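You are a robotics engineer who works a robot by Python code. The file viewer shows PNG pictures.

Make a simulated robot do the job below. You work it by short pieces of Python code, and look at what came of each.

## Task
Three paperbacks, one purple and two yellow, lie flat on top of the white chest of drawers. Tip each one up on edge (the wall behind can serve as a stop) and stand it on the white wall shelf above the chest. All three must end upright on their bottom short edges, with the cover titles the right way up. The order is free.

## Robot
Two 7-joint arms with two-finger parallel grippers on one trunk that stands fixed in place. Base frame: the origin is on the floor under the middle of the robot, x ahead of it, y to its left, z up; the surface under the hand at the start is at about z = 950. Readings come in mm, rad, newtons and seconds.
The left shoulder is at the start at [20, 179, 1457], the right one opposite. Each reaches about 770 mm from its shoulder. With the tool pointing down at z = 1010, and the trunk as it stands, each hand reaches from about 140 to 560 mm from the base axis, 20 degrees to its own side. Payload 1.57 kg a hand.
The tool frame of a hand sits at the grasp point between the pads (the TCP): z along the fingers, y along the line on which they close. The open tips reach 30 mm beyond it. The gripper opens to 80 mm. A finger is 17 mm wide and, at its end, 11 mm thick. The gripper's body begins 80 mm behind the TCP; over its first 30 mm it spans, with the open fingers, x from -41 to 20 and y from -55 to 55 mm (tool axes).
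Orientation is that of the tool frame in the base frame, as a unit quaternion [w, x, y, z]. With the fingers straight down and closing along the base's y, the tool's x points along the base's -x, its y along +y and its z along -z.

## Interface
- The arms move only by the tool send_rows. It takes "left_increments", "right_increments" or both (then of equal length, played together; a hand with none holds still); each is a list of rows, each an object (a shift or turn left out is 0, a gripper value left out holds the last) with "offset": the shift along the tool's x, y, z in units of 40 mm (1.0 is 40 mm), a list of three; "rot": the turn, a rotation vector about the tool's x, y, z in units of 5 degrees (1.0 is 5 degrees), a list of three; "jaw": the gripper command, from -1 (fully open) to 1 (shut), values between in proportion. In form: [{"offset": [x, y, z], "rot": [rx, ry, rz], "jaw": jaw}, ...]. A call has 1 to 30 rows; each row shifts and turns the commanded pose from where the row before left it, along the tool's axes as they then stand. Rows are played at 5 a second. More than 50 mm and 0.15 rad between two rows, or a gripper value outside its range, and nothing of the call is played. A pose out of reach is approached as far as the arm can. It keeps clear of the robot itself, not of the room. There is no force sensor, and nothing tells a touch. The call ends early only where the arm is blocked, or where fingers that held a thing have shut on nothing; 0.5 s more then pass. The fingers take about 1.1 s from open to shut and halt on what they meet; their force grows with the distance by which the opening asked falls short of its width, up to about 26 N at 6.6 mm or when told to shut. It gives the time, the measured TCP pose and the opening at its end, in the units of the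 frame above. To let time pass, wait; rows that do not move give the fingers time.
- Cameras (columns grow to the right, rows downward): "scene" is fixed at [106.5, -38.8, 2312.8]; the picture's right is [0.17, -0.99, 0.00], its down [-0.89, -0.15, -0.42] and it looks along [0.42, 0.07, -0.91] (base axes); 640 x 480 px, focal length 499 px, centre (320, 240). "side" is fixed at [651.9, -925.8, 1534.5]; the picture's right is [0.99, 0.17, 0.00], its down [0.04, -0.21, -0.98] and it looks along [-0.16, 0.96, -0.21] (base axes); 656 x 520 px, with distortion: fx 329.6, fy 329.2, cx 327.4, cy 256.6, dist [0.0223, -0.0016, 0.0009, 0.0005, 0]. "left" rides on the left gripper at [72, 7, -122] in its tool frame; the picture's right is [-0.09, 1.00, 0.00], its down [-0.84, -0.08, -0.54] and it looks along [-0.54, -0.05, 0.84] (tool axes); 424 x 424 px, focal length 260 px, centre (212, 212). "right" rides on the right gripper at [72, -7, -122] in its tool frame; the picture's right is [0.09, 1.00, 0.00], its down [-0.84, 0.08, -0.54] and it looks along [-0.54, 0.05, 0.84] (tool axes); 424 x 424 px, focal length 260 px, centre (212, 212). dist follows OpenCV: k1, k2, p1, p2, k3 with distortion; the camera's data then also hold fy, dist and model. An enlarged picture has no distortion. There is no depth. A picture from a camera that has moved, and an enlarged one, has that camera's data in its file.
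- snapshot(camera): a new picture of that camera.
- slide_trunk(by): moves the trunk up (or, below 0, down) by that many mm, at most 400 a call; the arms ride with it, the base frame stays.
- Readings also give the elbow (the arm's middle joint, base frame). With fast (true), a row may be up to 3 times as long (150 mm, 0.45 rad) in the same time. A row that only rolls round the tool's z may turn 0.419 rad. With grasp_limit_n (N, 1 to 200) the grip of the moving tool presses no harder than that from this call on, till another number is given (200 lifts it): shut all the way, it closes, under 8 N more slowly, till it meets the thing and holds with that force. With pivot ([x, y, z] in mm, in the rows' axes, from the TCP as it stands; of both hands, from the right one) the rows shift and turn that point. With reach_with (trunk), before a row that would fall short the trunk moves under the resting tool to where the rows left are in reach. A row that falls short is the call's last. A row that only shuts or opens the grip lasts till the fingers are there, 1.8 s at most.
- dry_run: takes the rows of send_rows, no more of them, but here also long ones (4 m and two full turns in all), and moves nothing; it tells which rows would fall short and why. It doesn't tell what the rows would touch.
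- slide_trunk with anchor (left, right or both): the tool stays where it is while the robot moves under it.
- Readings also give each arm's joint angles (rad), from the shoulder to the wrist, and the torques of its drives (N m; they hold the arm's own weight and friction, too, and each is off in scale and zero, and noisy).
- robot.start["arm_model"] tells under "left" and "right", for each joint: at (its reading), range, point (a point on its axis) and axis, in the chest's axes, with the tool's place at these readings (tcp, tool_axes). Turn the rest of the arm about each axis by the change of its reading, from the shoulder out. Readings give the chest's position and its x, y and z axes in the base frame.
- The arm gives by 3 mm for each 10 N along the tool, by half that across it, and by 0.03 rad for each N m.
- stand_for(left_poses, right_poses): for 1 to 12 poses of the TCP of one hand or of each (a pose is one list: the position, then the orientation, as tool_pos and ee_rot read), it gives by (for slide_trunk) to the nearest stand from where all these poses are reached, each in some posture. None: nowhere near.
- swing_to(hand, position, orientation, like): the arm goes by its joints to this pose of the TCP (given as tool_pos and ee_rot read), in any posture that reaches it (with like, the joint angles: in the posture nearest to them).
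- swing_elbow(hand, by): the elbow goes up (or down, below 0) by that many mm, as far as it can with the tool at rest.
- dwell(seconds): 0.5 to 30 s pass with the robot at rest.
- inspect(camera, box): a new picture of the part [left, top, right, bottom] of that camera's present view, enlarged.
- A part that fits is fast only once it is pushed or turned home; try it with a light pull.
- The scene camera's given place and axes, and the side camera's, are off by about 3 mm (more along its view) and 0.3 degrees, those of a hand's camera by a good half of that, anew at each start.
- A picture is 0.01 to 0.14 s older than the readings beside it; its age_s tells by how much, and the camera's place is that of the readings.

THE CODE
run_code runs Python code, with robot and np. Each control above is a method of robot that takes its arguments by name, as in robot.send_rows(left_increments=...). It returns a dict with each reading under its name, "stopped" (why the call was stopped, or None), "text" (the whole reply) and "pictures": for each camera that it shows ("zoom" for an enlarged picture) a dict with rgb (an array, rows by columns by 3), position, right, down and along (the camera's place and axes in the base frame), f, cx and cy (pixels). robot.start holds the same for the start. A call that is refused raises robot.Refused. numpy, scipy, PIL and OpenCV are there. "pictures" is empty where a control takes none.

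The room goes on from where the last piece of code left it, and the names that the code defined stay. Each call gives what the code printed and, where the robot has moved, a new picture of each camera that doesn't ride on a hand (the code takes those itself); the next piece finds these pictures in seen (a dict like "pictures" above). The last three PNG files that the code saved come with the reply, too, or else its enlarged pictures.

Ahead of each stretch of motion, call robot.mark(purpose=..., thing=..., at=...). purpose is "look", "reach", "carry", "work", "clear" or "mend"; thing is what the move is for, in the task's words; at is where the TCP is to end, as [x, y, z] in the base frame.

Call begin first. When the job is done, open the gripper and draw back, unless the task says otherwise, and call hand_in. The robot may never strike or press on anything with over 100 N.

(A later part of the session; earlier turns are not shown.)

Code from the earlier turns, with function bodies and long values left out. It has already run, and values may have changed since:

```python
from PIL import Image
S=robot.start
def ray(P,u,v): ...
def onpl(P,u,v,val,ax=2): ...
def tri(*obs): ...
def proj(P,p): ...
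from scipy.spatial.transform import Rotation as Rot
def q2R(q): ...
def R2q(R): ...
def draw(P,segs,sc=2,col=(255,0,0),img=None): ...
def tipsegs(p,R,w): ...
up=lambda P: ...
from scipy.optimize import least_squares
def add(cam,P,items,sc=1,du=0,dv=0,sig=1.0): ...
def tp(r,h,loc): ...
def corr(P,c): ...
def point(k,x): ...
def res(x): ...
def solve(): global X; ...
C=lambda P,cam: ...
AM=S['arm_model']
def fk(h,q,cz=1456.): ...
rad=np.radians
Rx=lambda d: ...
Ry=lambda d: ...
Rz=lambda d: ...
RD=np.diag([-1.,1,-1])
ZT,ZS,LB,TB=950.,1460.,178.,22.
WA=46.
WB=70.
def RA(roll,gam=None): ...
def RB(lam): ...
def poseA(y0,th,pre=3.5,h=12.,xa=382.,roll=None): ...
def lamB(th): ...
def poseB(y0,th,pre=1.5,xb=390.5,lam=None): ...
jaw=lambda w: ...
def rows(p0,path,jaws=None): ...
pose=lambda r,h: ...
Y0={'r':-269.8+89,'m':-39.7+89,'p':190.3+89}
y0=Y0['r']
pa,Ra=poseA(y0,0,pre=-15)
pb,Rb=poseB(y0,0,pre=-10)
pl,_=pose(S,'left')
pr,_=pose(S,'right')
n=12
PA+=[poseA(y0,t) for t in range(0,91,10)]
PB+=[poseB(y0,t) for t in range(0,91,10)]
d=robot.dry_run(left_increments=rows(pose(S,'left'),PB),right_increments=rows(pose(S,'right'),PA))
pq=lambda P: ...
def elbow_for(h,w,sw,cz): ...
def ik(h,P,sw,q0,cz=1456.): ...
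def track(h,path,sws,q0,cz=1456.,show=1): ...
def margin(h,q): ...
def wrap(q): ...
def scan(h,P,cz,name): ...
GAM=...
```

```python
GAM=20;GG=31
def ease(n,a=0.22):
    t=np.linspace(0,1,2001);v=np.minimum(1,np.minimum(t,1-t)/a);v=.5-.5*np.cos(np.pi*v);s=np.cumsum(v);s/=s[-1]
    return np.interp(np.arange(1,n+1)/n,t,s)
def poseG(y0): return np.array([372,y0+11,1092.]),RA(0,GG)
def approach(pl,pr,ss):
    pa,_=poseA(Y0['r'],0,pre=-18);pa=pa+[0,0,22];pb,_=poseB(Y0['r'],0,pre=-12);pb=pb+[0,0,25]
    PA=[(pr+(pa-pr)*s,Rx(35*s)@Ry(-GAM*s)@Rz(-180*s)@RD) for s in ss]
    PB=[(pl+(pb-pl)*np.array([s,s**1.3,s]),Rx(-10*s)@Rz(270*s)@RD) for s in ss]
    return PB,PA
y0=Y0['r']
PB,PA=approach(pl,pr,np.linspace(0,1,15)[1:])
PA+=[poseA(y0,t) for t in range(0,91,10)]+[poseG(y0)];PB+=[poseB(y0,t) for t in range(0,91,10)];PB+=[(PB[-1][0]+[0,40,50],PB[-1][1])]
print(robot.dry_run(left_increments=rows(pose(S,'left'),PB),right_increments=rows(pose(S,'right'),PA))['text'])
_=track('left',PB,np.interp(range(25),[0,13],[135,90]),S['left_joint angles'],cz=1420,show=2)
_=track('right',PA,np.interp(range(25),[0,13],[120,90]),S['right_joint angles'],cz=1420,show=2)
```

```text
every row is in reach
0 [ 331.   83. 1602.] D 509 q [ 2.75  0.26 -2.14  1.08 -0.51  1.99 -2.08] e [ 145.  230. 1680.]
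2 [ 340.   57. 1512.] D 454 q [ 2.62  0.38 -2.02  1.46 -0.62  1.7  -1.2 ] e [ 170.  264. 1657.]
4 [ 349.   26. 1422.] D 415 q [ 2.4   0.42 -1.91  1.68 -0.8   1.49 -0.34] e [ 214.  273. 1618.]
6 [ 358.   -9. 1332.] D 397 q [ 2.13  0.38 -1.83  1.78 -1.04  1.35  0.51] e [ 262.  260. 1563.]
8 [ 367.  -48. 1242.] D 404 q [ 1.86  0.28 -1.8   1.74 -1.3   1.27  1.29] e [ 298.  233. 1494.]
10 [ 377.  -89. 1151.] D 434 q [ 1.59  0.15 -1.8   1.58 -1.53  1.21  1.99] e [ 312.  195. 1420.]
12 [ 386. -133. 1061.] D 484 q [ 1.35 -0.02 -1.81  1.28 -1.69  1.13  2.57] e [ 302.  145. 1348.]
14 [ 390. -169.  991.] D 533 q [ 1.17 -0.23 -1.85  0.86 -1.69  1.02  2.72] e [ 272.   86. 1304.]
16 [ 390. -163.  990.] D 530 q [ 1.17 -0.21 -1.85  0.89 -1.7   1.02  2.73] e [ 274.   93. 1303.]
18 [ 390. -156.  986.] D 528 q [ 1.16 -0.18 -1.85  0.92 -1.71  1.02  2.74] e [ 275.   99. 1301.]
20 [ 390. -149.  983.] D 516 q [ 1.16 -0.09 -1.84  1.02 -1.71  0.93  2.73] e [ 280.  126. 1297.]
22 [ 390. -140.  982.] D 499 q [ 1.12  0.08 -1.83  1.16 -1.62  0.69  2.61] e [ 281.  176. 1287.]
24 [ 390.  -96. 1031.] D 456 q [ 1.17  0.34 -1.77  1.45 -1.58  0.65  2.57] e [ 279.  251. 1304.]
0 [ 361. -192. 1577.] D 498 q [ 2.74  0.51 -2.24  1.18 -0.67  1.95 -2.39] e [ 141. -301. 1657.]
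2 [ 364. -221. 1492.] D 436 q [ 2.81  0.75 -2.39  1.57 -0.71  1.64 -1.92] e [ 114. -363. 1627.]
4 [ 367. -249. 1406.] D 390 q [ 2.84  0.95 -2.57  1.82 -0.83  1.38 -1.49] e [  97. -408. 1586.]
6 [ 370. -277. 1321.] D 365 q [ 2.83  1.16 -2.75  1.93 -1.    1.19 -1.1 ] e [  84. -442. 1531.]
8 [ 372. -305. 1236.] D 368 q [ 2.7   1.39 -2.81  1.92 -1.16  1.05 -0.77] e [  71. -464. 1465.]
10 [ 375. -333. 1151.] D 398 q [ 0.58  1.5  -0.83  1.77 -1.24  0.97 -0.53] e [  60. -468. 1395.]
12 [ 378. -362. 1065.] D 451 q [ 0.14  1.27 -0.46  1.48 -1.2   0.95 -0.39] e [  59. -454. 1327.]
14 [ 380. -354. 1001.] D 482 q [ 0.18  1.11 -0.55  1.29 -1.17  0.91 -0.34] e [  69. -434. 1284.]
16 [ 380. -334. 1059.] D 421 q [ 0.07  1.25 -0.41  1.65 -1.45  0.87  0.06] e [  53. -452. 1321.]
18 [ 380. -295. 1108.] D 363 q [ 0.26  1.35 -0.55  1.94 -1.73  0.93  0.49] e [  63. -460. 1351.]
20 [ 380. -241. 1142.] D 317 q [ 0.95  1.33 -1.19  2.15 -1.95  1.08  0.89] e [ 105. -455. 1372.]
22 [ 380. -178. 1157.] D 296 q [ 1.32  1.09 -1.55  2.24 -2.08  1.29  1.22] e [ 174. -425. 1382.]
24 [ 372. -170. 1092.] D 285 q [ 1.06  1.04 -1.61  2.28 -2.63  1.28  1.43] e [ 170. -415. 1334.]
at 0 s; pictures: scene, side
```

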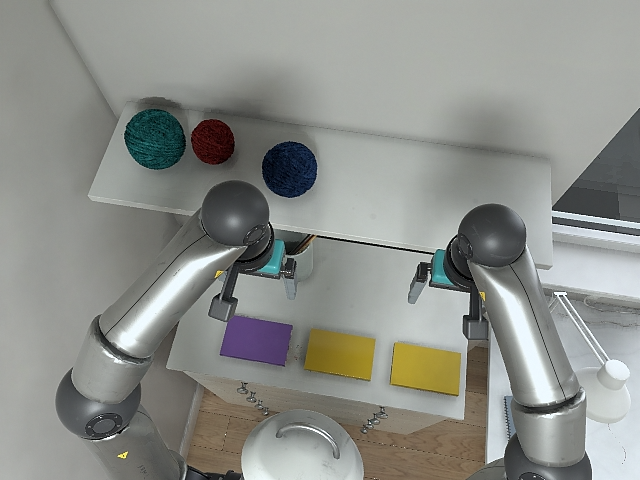

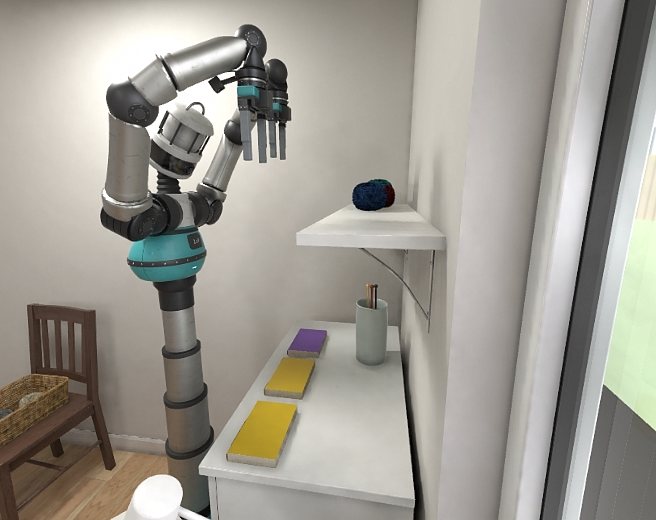

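```python
CMD={};LOG=[]
def report(r,tq=False):
    for h in('left','right'):
        p,R=pose(r,h)
        print(h,p,'dev',(p-CMD[h][0]).round(1),np.degrees(Rot.from_matrix(R@CMD[h][1].T).as_rotvec()).round(2),'w',r[h+'_width'],'q',np.round(r[h+'_joint angles'],2),'e',r[h+'_elbow'])
        if tq:print('   tq',r[h+'_joint torques'])
    print('chest',r['chest position'],'t',r['clock'],'stopped',r['stopped'])
def go(L=None,R=None,jl=None,jr=None,tq=False,**kw):
    global last
    a={}
    if L is not None:a['left_increments']=rows(CMD['left'],L,jl)
    if R is not None:a['right_increments']=rows(CMD['right'],R,jr)
    last=robot.send_rows(**a,**kw)
    if L is not None:CMD['left']=L[-1]
    if R is not None:CMD['right']=R[-1]
    LOG.append({k:v for k,v in last.items() if k!='pictures'});report(last,tq);return last
def dry(L=None,R=None):
    a={}
    if L is not None:a['left_increments']=rows(CMD['left'],L)
    if R is not None:a['right_increments']=rows(CMD['right'],R)
    t=robot.dry_run(**a)['text'];print('dry:',t);return t.startswith('every row')
robot.mark(purpose='reach',thing='right yellow paperback',at=poseA(Y0['r'],0,pre=-6)[0].round().tolist())
last=robot.slide_trunk(by=-50)
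for h in('left','right'):CMD[h]=pose(last,h)
report(last)
pl,pr=CMD['left'][0],CMD['right'][0]
ss=ease(30,0.08)*0.86
PB,PA=approach(pl,pr,ss)
print(max(np.linalg.norm(x['rot']) for x in rows(CMD['left'],PB))*5)
if dry(PB,PA):
    r=go(PB,PA,jaw(WB),jaw(WA),tq=True);print(r['text'],r['pictures'].keys())
```

```text
left [ 326.    90.1 1599.5] dev [0. 0. 0.] [0. 0. 0.] w 79.8 q [ 2.78  0.24 -2.19  1.05 -0.48  2.01 -2.46] e [138.3, 225.4, 1669.9]
right [ 360.1 -178.4 1569.5] dev [0. 0. 0.] [0. 0. 0.] w 80.0 q [ 2.7   0.45 -2.18  1.12 -0.69  2.01 -2.59] e [150.7, -283.7, 1646.6]
chest [0.5, -0.6, 1406.9] t 1.2 stopped None
8.418801399641012
dry: every row is in reach
left [ 382.3 -112.  1096.2] dev [ 0.8 -0.5 -1.5] [-0.02  0.36 -0.23] w 70.0 q [ 1.8  -0.09 -2.24  1.44 -1.13  0.8   2.2 ] e [303.6, 129.9, 1453.1]
   tq [12.49, 1.25, 3.96, -1.6, 0.1, -0.2, -0.16]
right [ 376.9 -346.6 1098.6] dev [-0.1  1.6 -0.6] [ 0.03 -0.07 -0.19] w 46.0 q [ 1.78  1.46 -2.28  1.66 -0.95  0.75 -0.56] e [78.1, -465.5, 1401.2]
   tq [7.46, -1.84, 5.73, 0.03, 0.17, -0.02, 0.03]
chest [0.5, -0.7, 1406.7] t 7.7 stopped None
clock: 7.7
left_tool_pos: [382.3, -112.0, 1096.2]
left_ee_rot: [0.066, 0.896, 0.437, -0.036]
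left_width: 70.0
left_joint angles: [1.798, -0.094, -2.244, 1.445, -1.133, 0.796, 2.204]
left_joint torques: [12.49, 1.25, 3.96, -1.6, 0.1, -0.2, -0.16]
left_elbow: [303.6, 129.9, 1453.1]
right_tool_pos: [376.9, -346.6, 1098.6]
right_ee_rot: [-0.219, 0.941, 0.169, 0.198]
right_width: 46.0
right_joint angles: [1.785, 1.457, -2.276, 1.66, -0.946, 0.752, -0.565]
right_joint torques: [7.46, -1.84, 5.73, 0.03, 0.17, -0.02, 0.03]
right_elbow: [78.1, -465.5, 1401.2]
left joints allow a turn about the tool's z of: [5.236, -1.047]
right joints allow a turn about the tool's z of: [3.491, -2.443]
trunk travel left (down, up): [-460.0, 110.0]
chest position: [0.5, -0.7, 1406.7]
chest axes: [[1.0, 0.0, 0.0001], [0.0, 1.0, 0.0], [-0.0001, 0.0, 1.0]] dict_keys([])
at 8 s; pictures: scene, side
```

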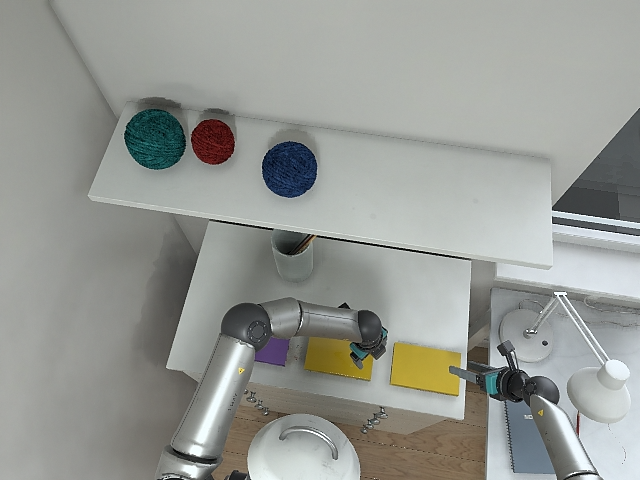

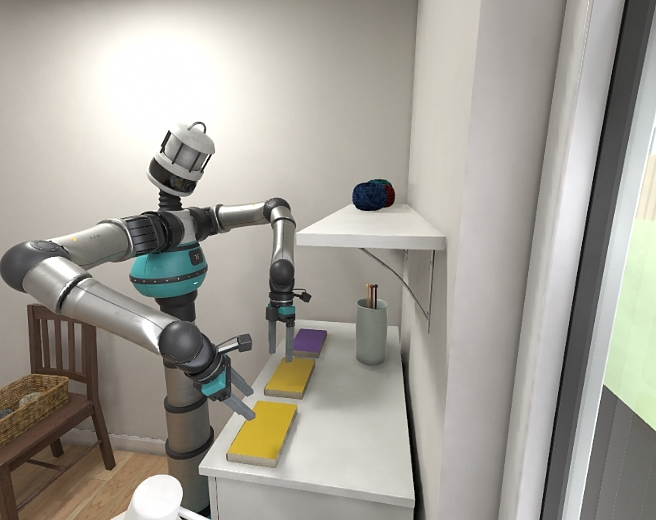

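```python
def booksegs(k):
    P=lambda s:point(k+s,X);o=[]
    for l in '01':
        c=[P(a+l) for a in('TS','TF','BF','BS')];o+=[(c[i],c[(i+1)%4]) for i in range(4)]
    return o
L1=robot.snapshot(camera='left')['pictures']['left'];R1=robot.snapshot(camera='right')['pictures']['right']
sg=booksegs('r')+booksegs('m')
Image.fromarray(np.hstack([draw(C(L1,'left'),sg),draw(C(R1,'right'),sg)])).save('a.png')
Image.fromarray(np.hstack([up(L1),up(R1)])).save('b.png')
def tips(r=None):
    r=r or last;return sum([tipsegs(*pose(r,h),r[h+'_width']) for h in('left','right')],[])
F5=robot.inspect(camera='side',box=[205,335,320,425])['pictures']['zoom']
Image.fromarray(draw(C(F5,'side'),tips())).save('c.png')
r1=last
```

```text
at 8 s; pictures: a.png, b.png, c.png
```

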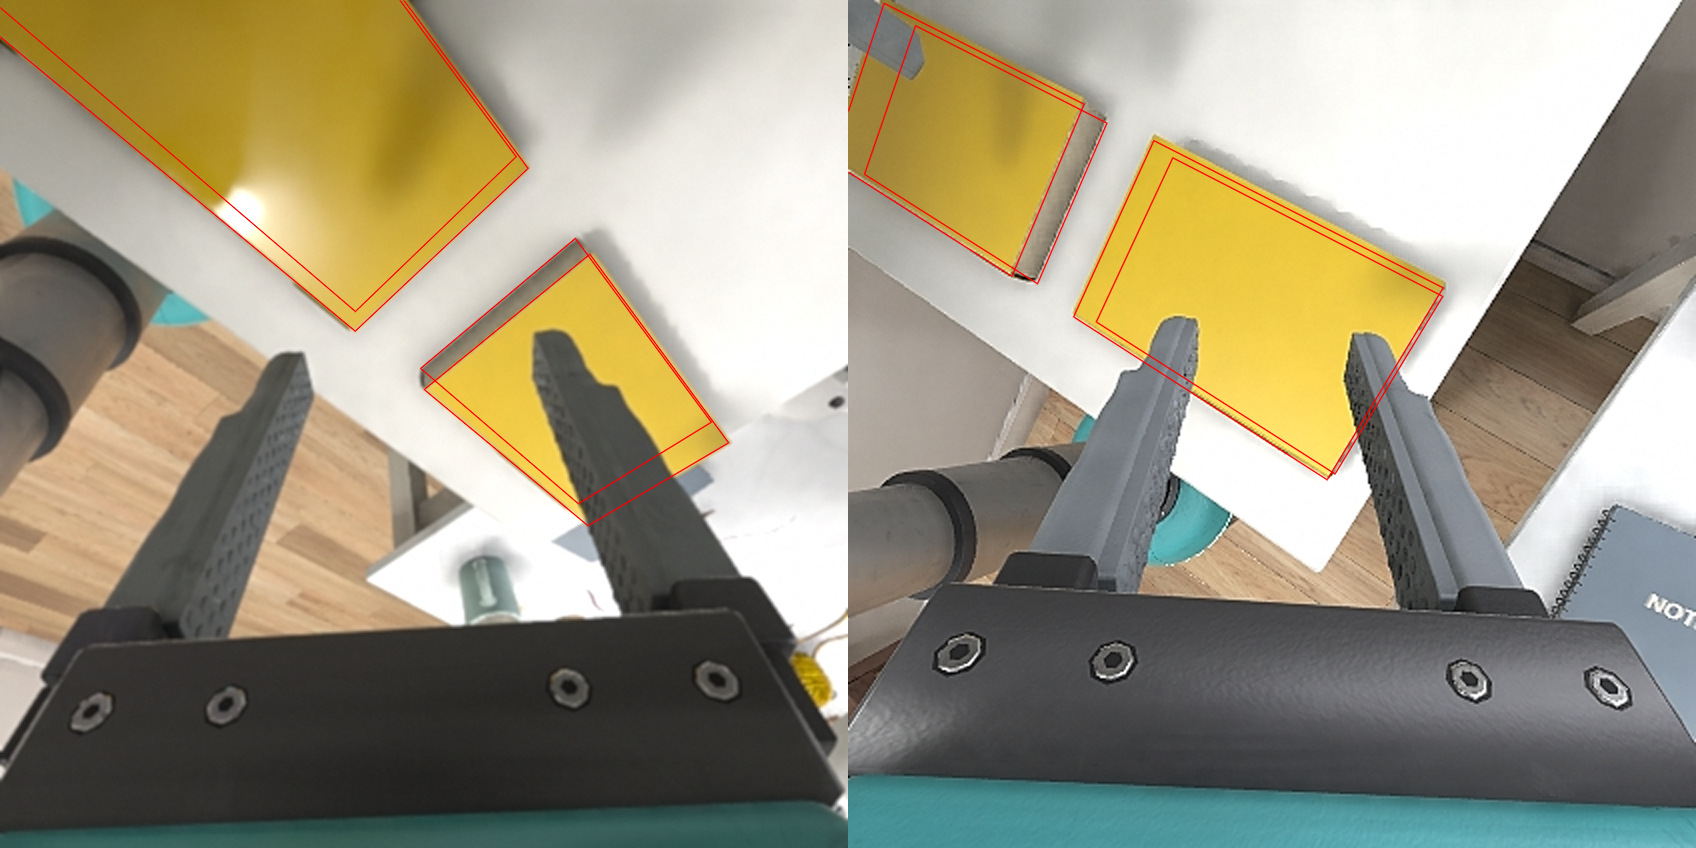

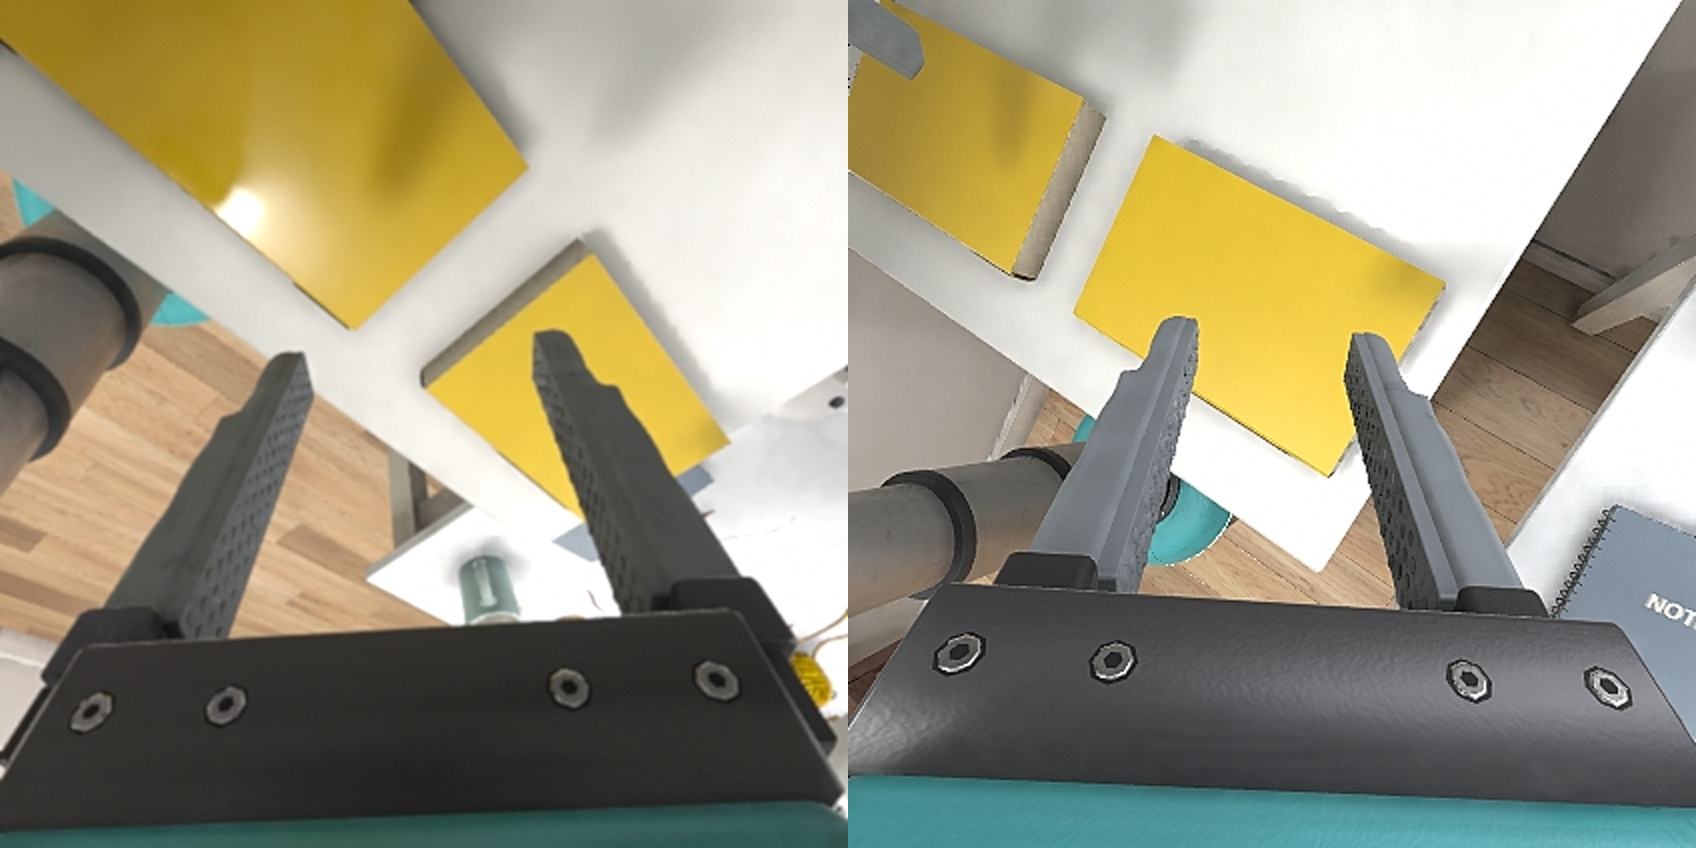

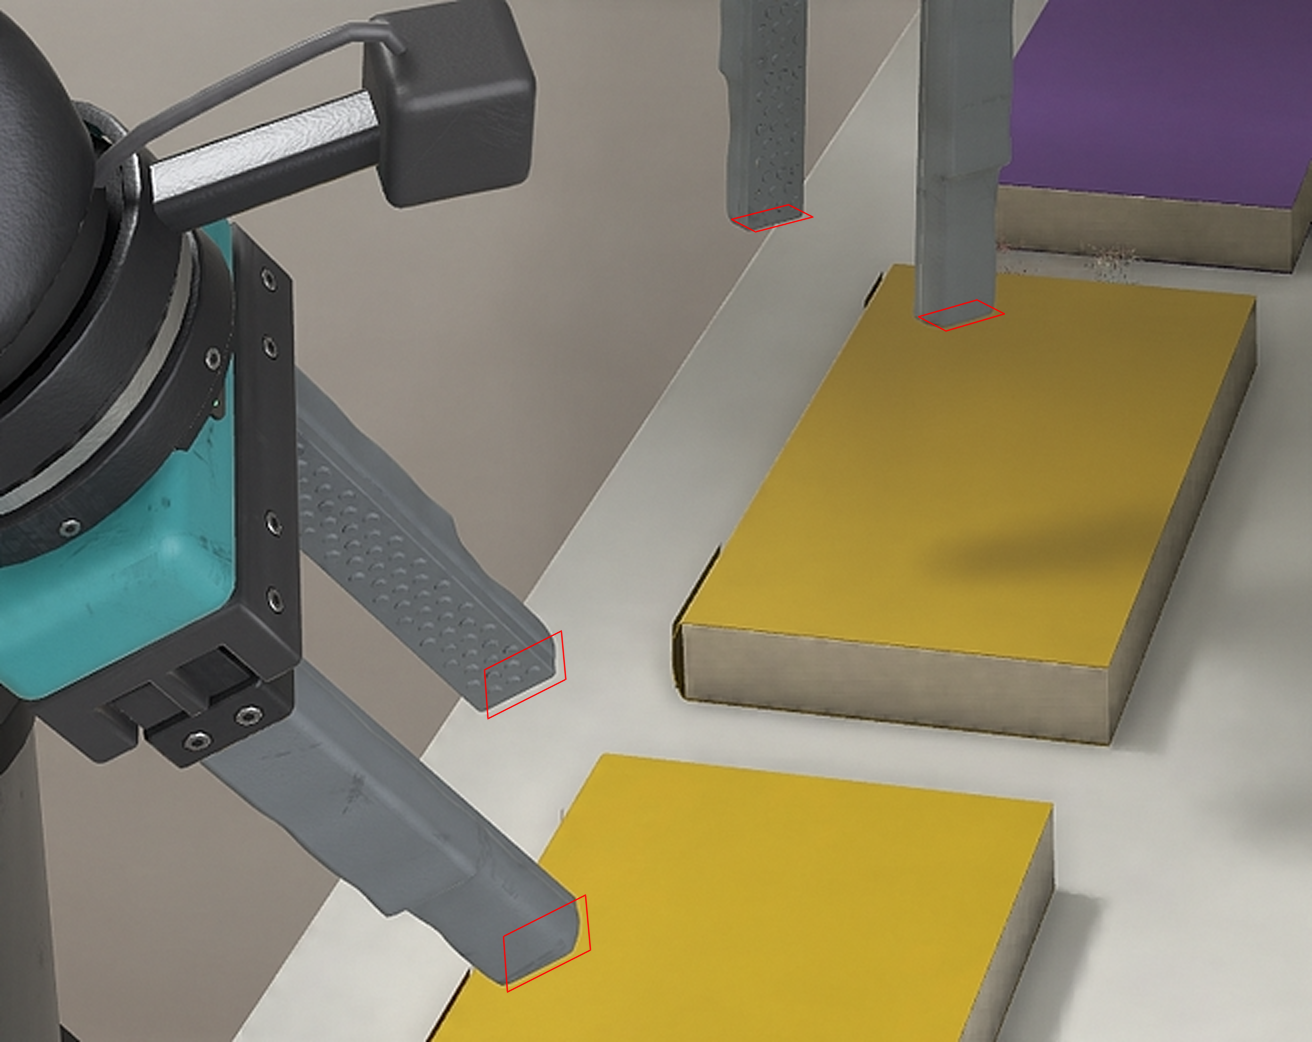

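```python
from scipy.spatial.transform import Slerp
def lerp(P,Q,s):
    return P[0]+(Q[0]-P[0])*s,P[1]@Rot.from_rotvec(Rot.from_matrix(P[1].T@Q[1]).as_rotvec()*s).as_matrix()
y0=Y0['r']
PB,PA=approach(pl,pr,[.875,.90,.928,.956,.982,1.0])
b0,a0=PB[-1],PA[-1]
for s_ in(.4,.72,.92,1):
    PB.append(lerp(b0,poseB(y0,0,pre=-4),s_));PA.append(lerp(a0,poseA(y0,0,pre=-5),s_))
if dry(PB,PA): go(PB,PA,tq=True)
def look(side=None,scene=None,sg=None,hands=True):
    global LL,RR,SS,TT
    sg=(sg or [])+tips()
    if hands:
        LL=C(robot.snapshot(camera='left')['pictures']['left'],'left');RR=C(robot.snapshot(camera='right')['pictures']['right'],'right')
        Image.fromarray(np.hstack([draw(LL,sg),draw(RR,sg)])).save('a.png')
    if side:
        SS=C(robot.inspect(camera='side',box=side)['pictures']['zoom'],'side');Image.fromarray(draw(SS,sg)).save('b.png')
    if scene:
        TT=C(robot.inspect(camera='scene',box=scene)['pictures']['zoom'],'scene');Image.fromarray(draw(TT,sg)).save('c.png')
look([205,375,330,475],[370,320,490,410],booksegs('r'))
```

```text
dry: every row is in reach
left [ 388.9 -164.2  989.4] dev [-1.6 -1.  -1.7] [-0.31  0.07 -0.17] w 70.0 q [ 1.34 -0.24 -2.11  0.95 -1.4   0.88  2.75] e [285.9, 87.4, 1327.8]
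   tq [11.36, -1.27, 3.44, -1.01, -0.03, -0.18, -0.17]
right [ 380.4 -362.3 1000.5] dev [ 0.7  0.5 -0.2] [0.19 0.12 0.22] w 46.0 q [ 1.27  1.25 -2.12  1.3  -0.29  0.64 -0.79] e [124.8, -449.3, 1354.3]
   tq [7.81, 3.71, 4.28, -0.47, 0.25, 0.27, -0.04]
chest [0.7, -0.7, 1406.9] t 10.0 stopped None
at 10 s; pictures: scene, side, a.png, b.png, c.png
```

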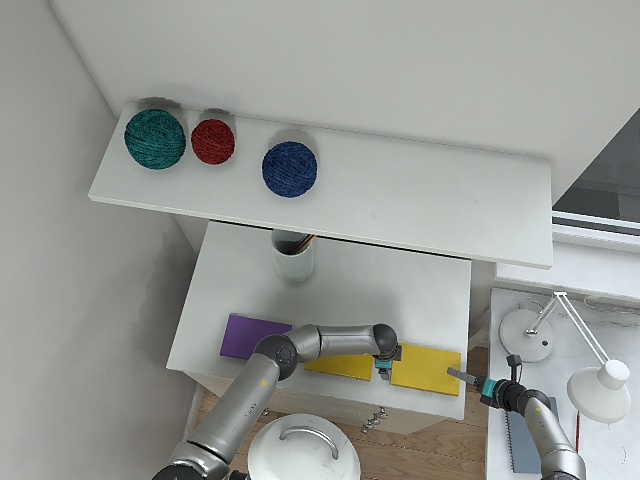

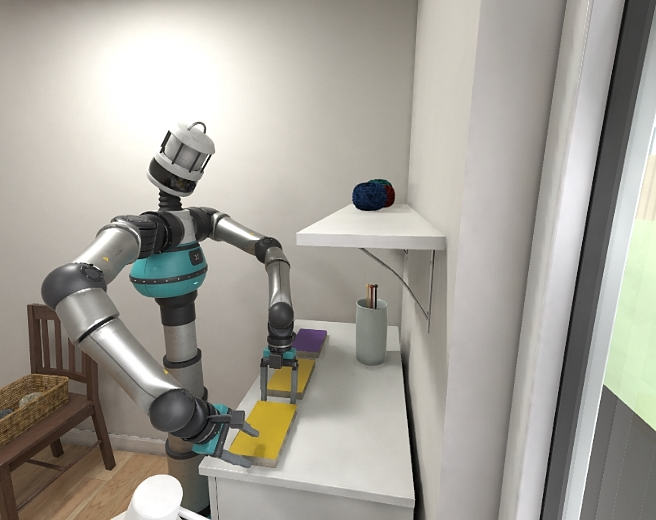

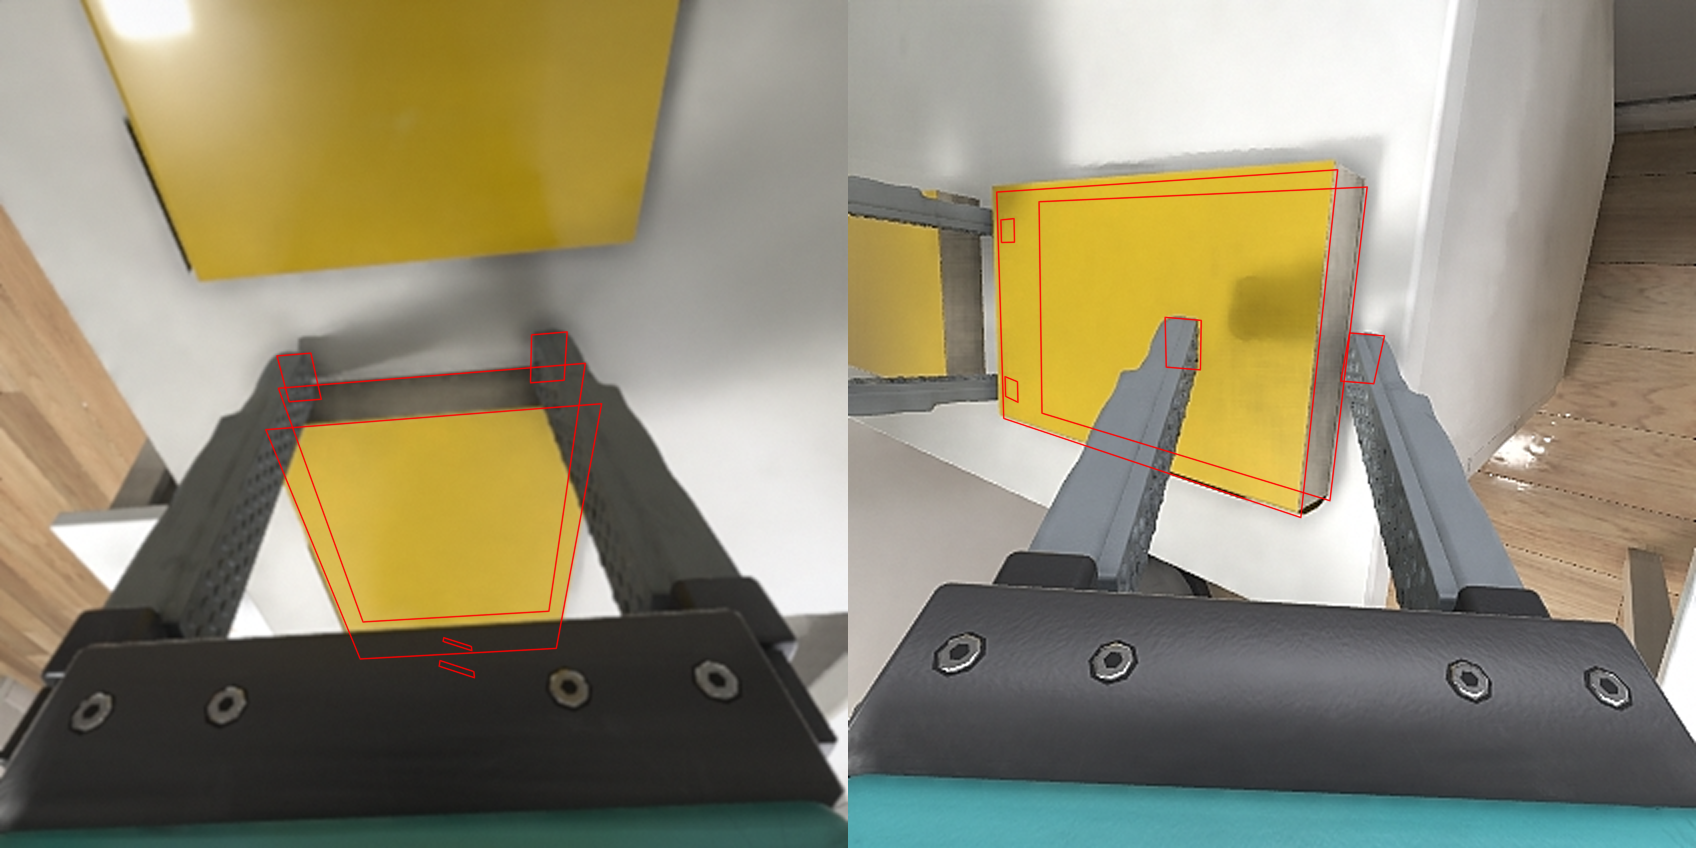

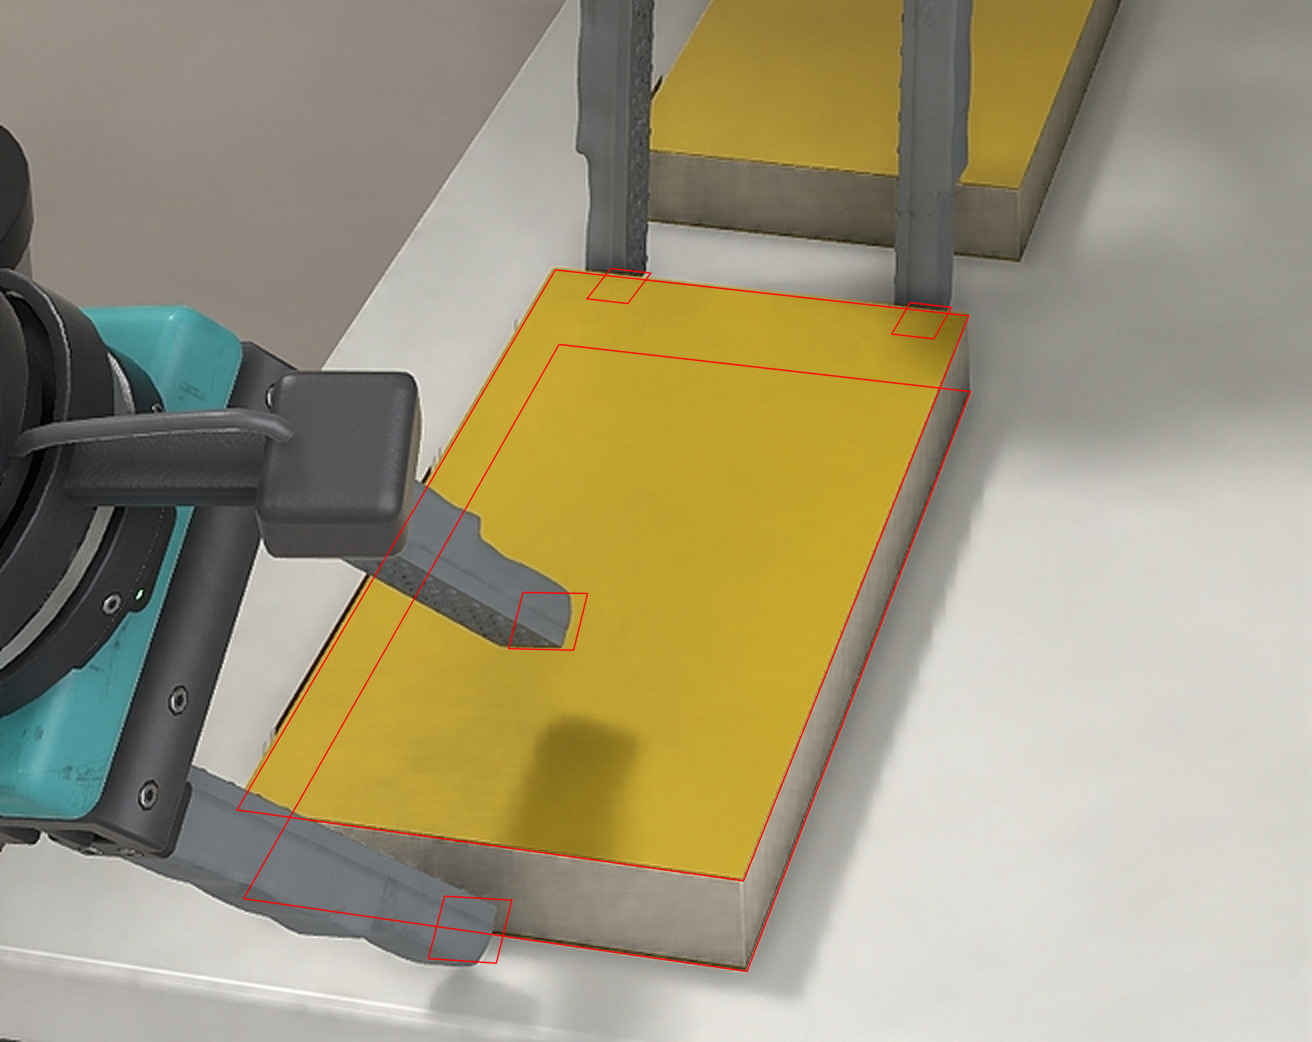

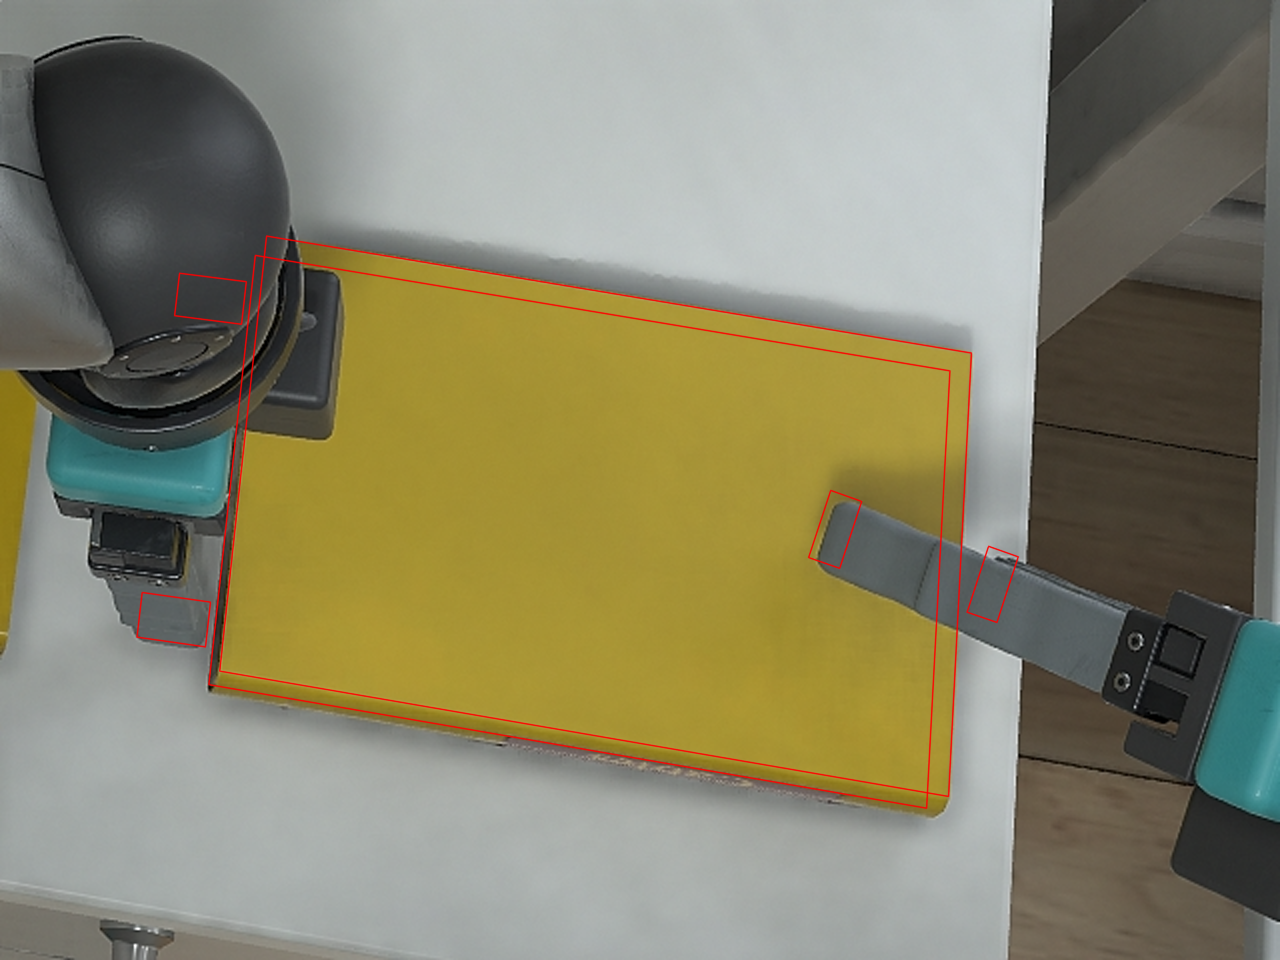

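```python
CMD['left']=(CMD['left'][0]+[-.4,-.7,-1.6],CMD['left'][1])
def tipsg(y0,th,xc=390.5,z0=ZT):
    t=rad(th);e1=np.array([0,-np.cos(t),np.sin(t)]);e2=np.array([0,np.sin(t),np.cos(t)]);o=[]
    P=lambda a,b,c:np.array([xc+(a-.5)*109,y0,z0])+b*LB*e1+c*TB*e2
    for i in(0,1):
        for j in(0,1):o+=[(P(0,i,j),P(1,i,j)),(P(i,0,j),P(i,1,j)),(P(i,j,0),P(i,j,1))]
    return o
robot.mark(purpose='work',thing='right yellow paperback',at=poseA(y0,90)[0].round().tolist())
seq=[(0,-2.5,-2),(0,1,0),(0,3.5,1.2),(.5,4.5,1.5)]+[(t,4.5,1.5) for t in(2,5,8.5,12,15.5,18)]
PA=[poseA(y0,t,pre=a) for t,a,b in seq];PB=[poseB(y0,t,pre=b) for t,a,b in seq]
if dry(PB,PA): go(PB,PA,tq=True)
look([205,365,330,465],[370,320,490,410],tipsg(y0,18))
```

```text
dry: every row is in reach
left [ 389.3 -164.1  989.4] dev [-1.2 -0.6 -0.6] [-0.31  0.07 -0.17] w 70.0 q [ 1.33 -0.24 -2.11  0.94 -1.4   0.88  2.75] e [283.8, 86.5, 1328.0]
   tq [11.92, -0.76, 3.77, -0.41, 0.02, -0.13, -0.12]
right [ 379.7 -335.7 1053.8] dev [-0.   0.7  0.5] [0.19 0.27 0.1 ] w 46.0 q [ 1.58  1.39 -2.23  1.65 -0.92  0.54 -0.18] e [96.6, -459.4, 1390.5]
   tq [7.36, 0.01, 5.67, 0.11, 0.22, 0.0, 0.03]
chest [0.9, -0.1, 1407.0] t 12.5 stopped None
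at 12 s; pictures: scene, side, a.png, b.png, c.png
```

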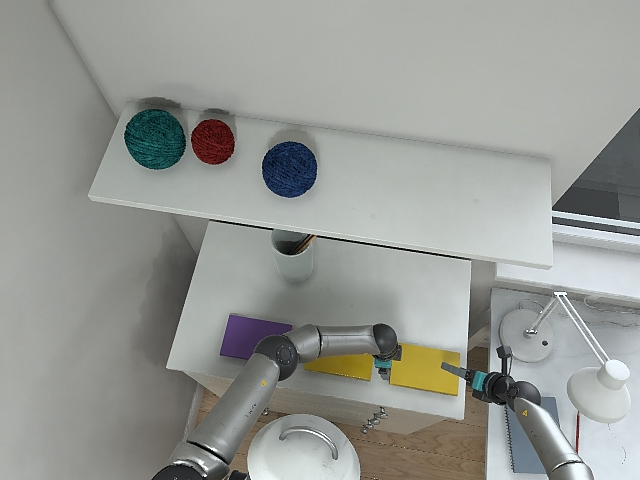

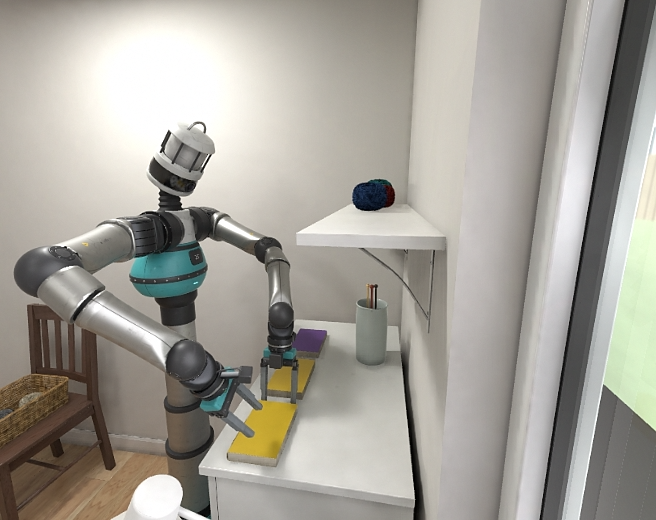

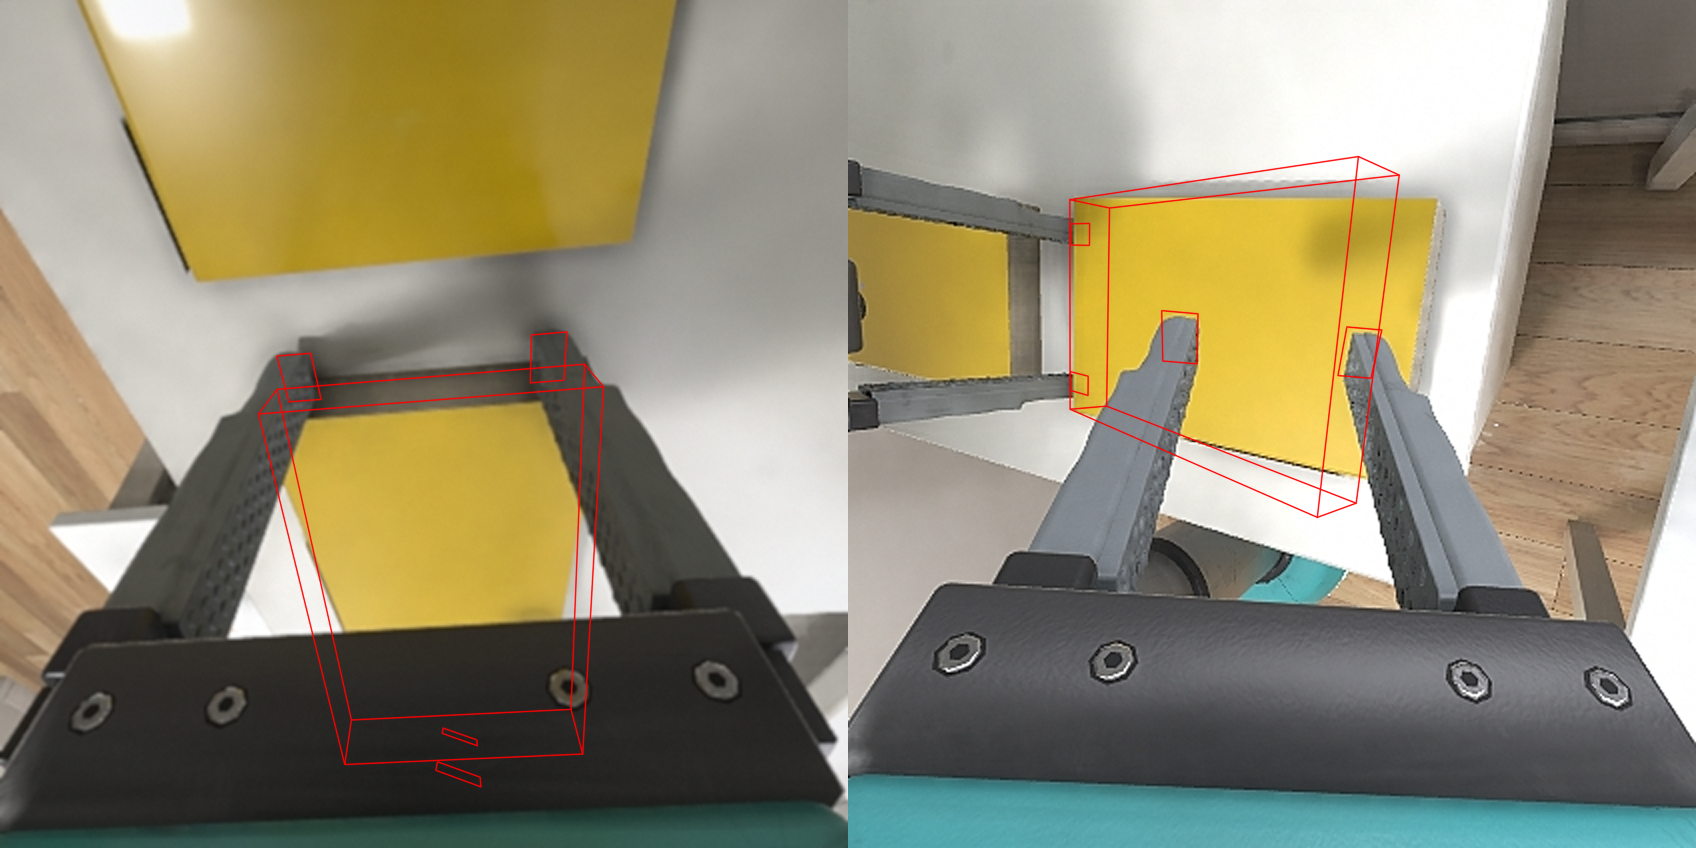

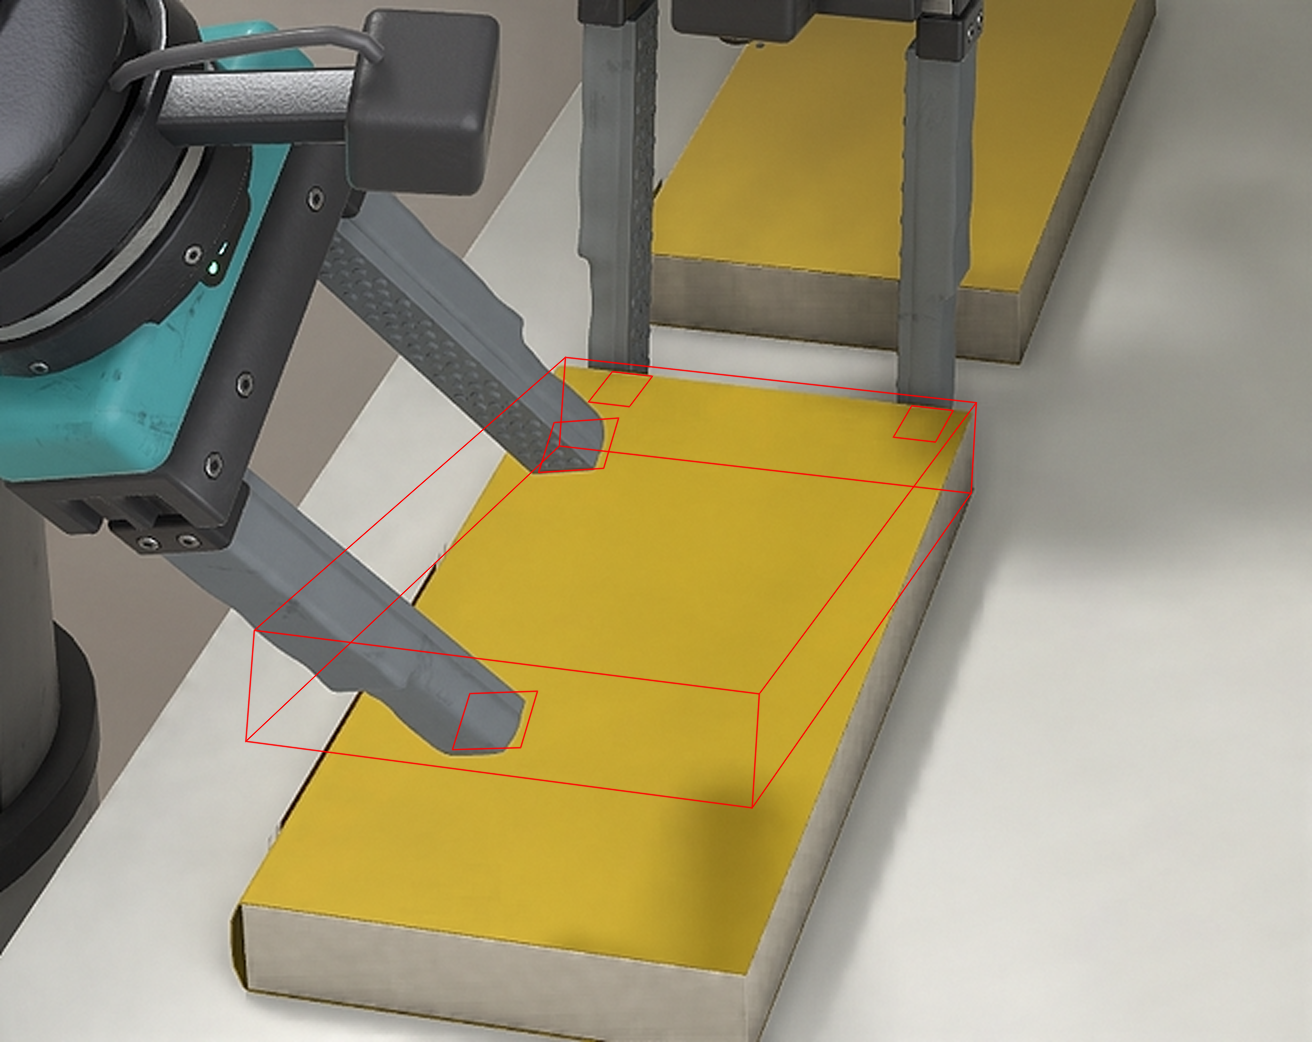

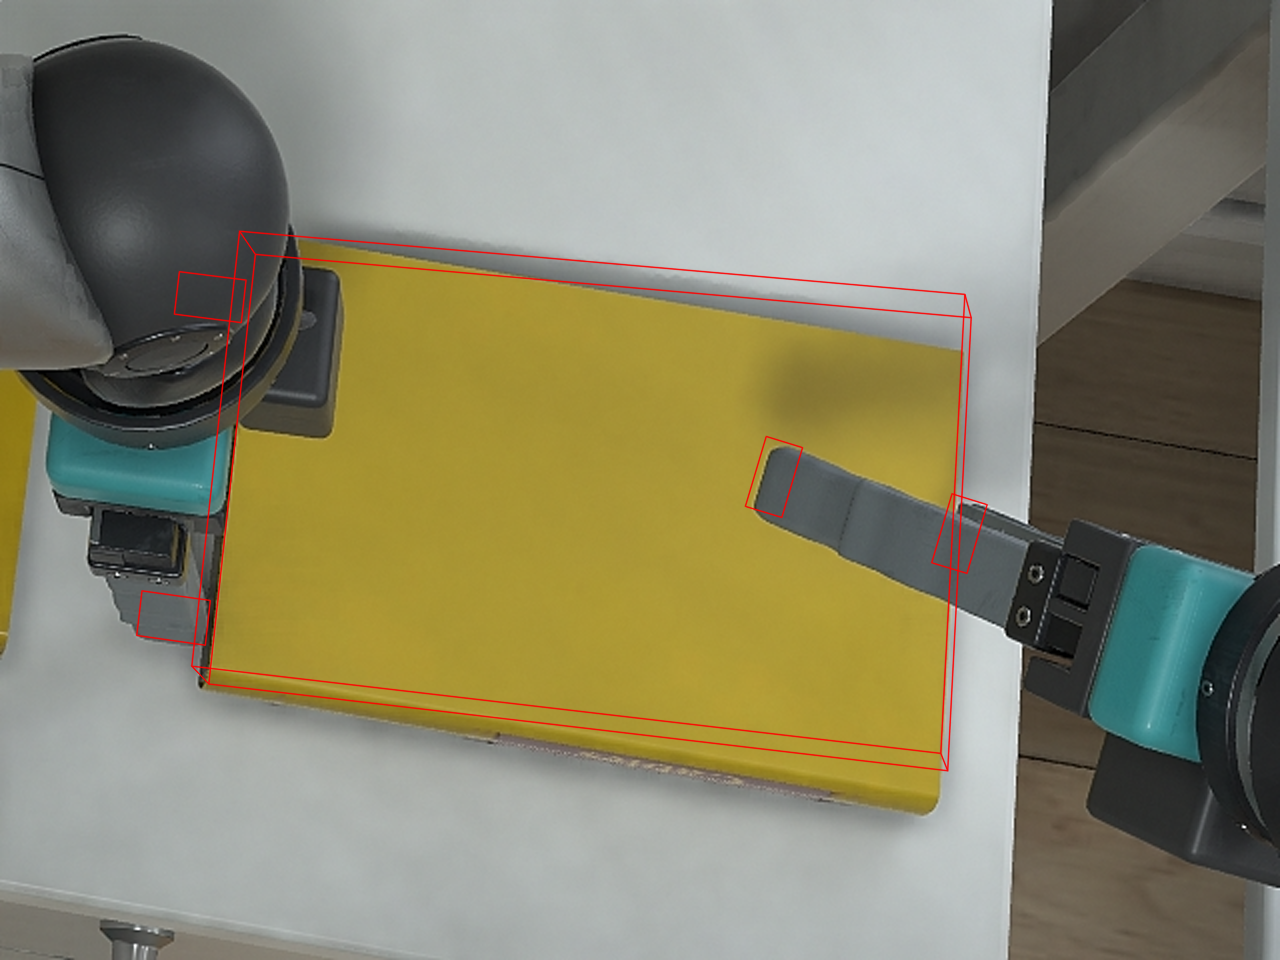

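```python
y0=Y0['r']+5.2
robot.mark(purpose='mend',thing='right yellow paperback',at=poseA(y0,0,pre=8.5,h=11)[0].round().tolist())
seq=[(17,-2),(14,-4.5),(10,-6),(6,-6),(2.5,-5),(.5,-3),(0,1),(0,5),(0,7.5),(0,8.5)]
PA=[poseA(y0,t,pre=a,h=11,xa=386) for t,a in seq]
LLp=LL;TTp=TT
if dry(None,PA): go(None,PA,tq=True)
look([205,375,330,475],[370,320,490,410],tipsg(y0,0))
```

```text
dry: every row is in reach
left [ 390.7 -159.9  989.7] dev [ 0.2  3.6 -0.3] [ 0.59  0.15 -0.18] w 70.0 q [ 1.34 -0.24 -2.12  0.94 -1.4   0.89  2.75] e [286.0, 86.9, 1326.2]
   tq [12.11, -4.45, 5.83, -0.3, 0.48, -1.43, -0.09]
right [ 383.5 -350.1  999.9] dev [-0.2 -6.   0.2] [-0.6  -0.22 -0.15] w 46.9 q [ 1.21  1.26 -2.03  1.35 -0.39  0.59 -0.7 ] e [123.6, -448.9, 1355.6]
   tq [7.55, 0.62, 4.08, 3.03, 0.62, 1.55, 0.13]
chest [0.9, -0.2, 1407.0] t 14.8 stopped None
at 15 s; pictures: scene, side, a.png, b.png, c.png
```

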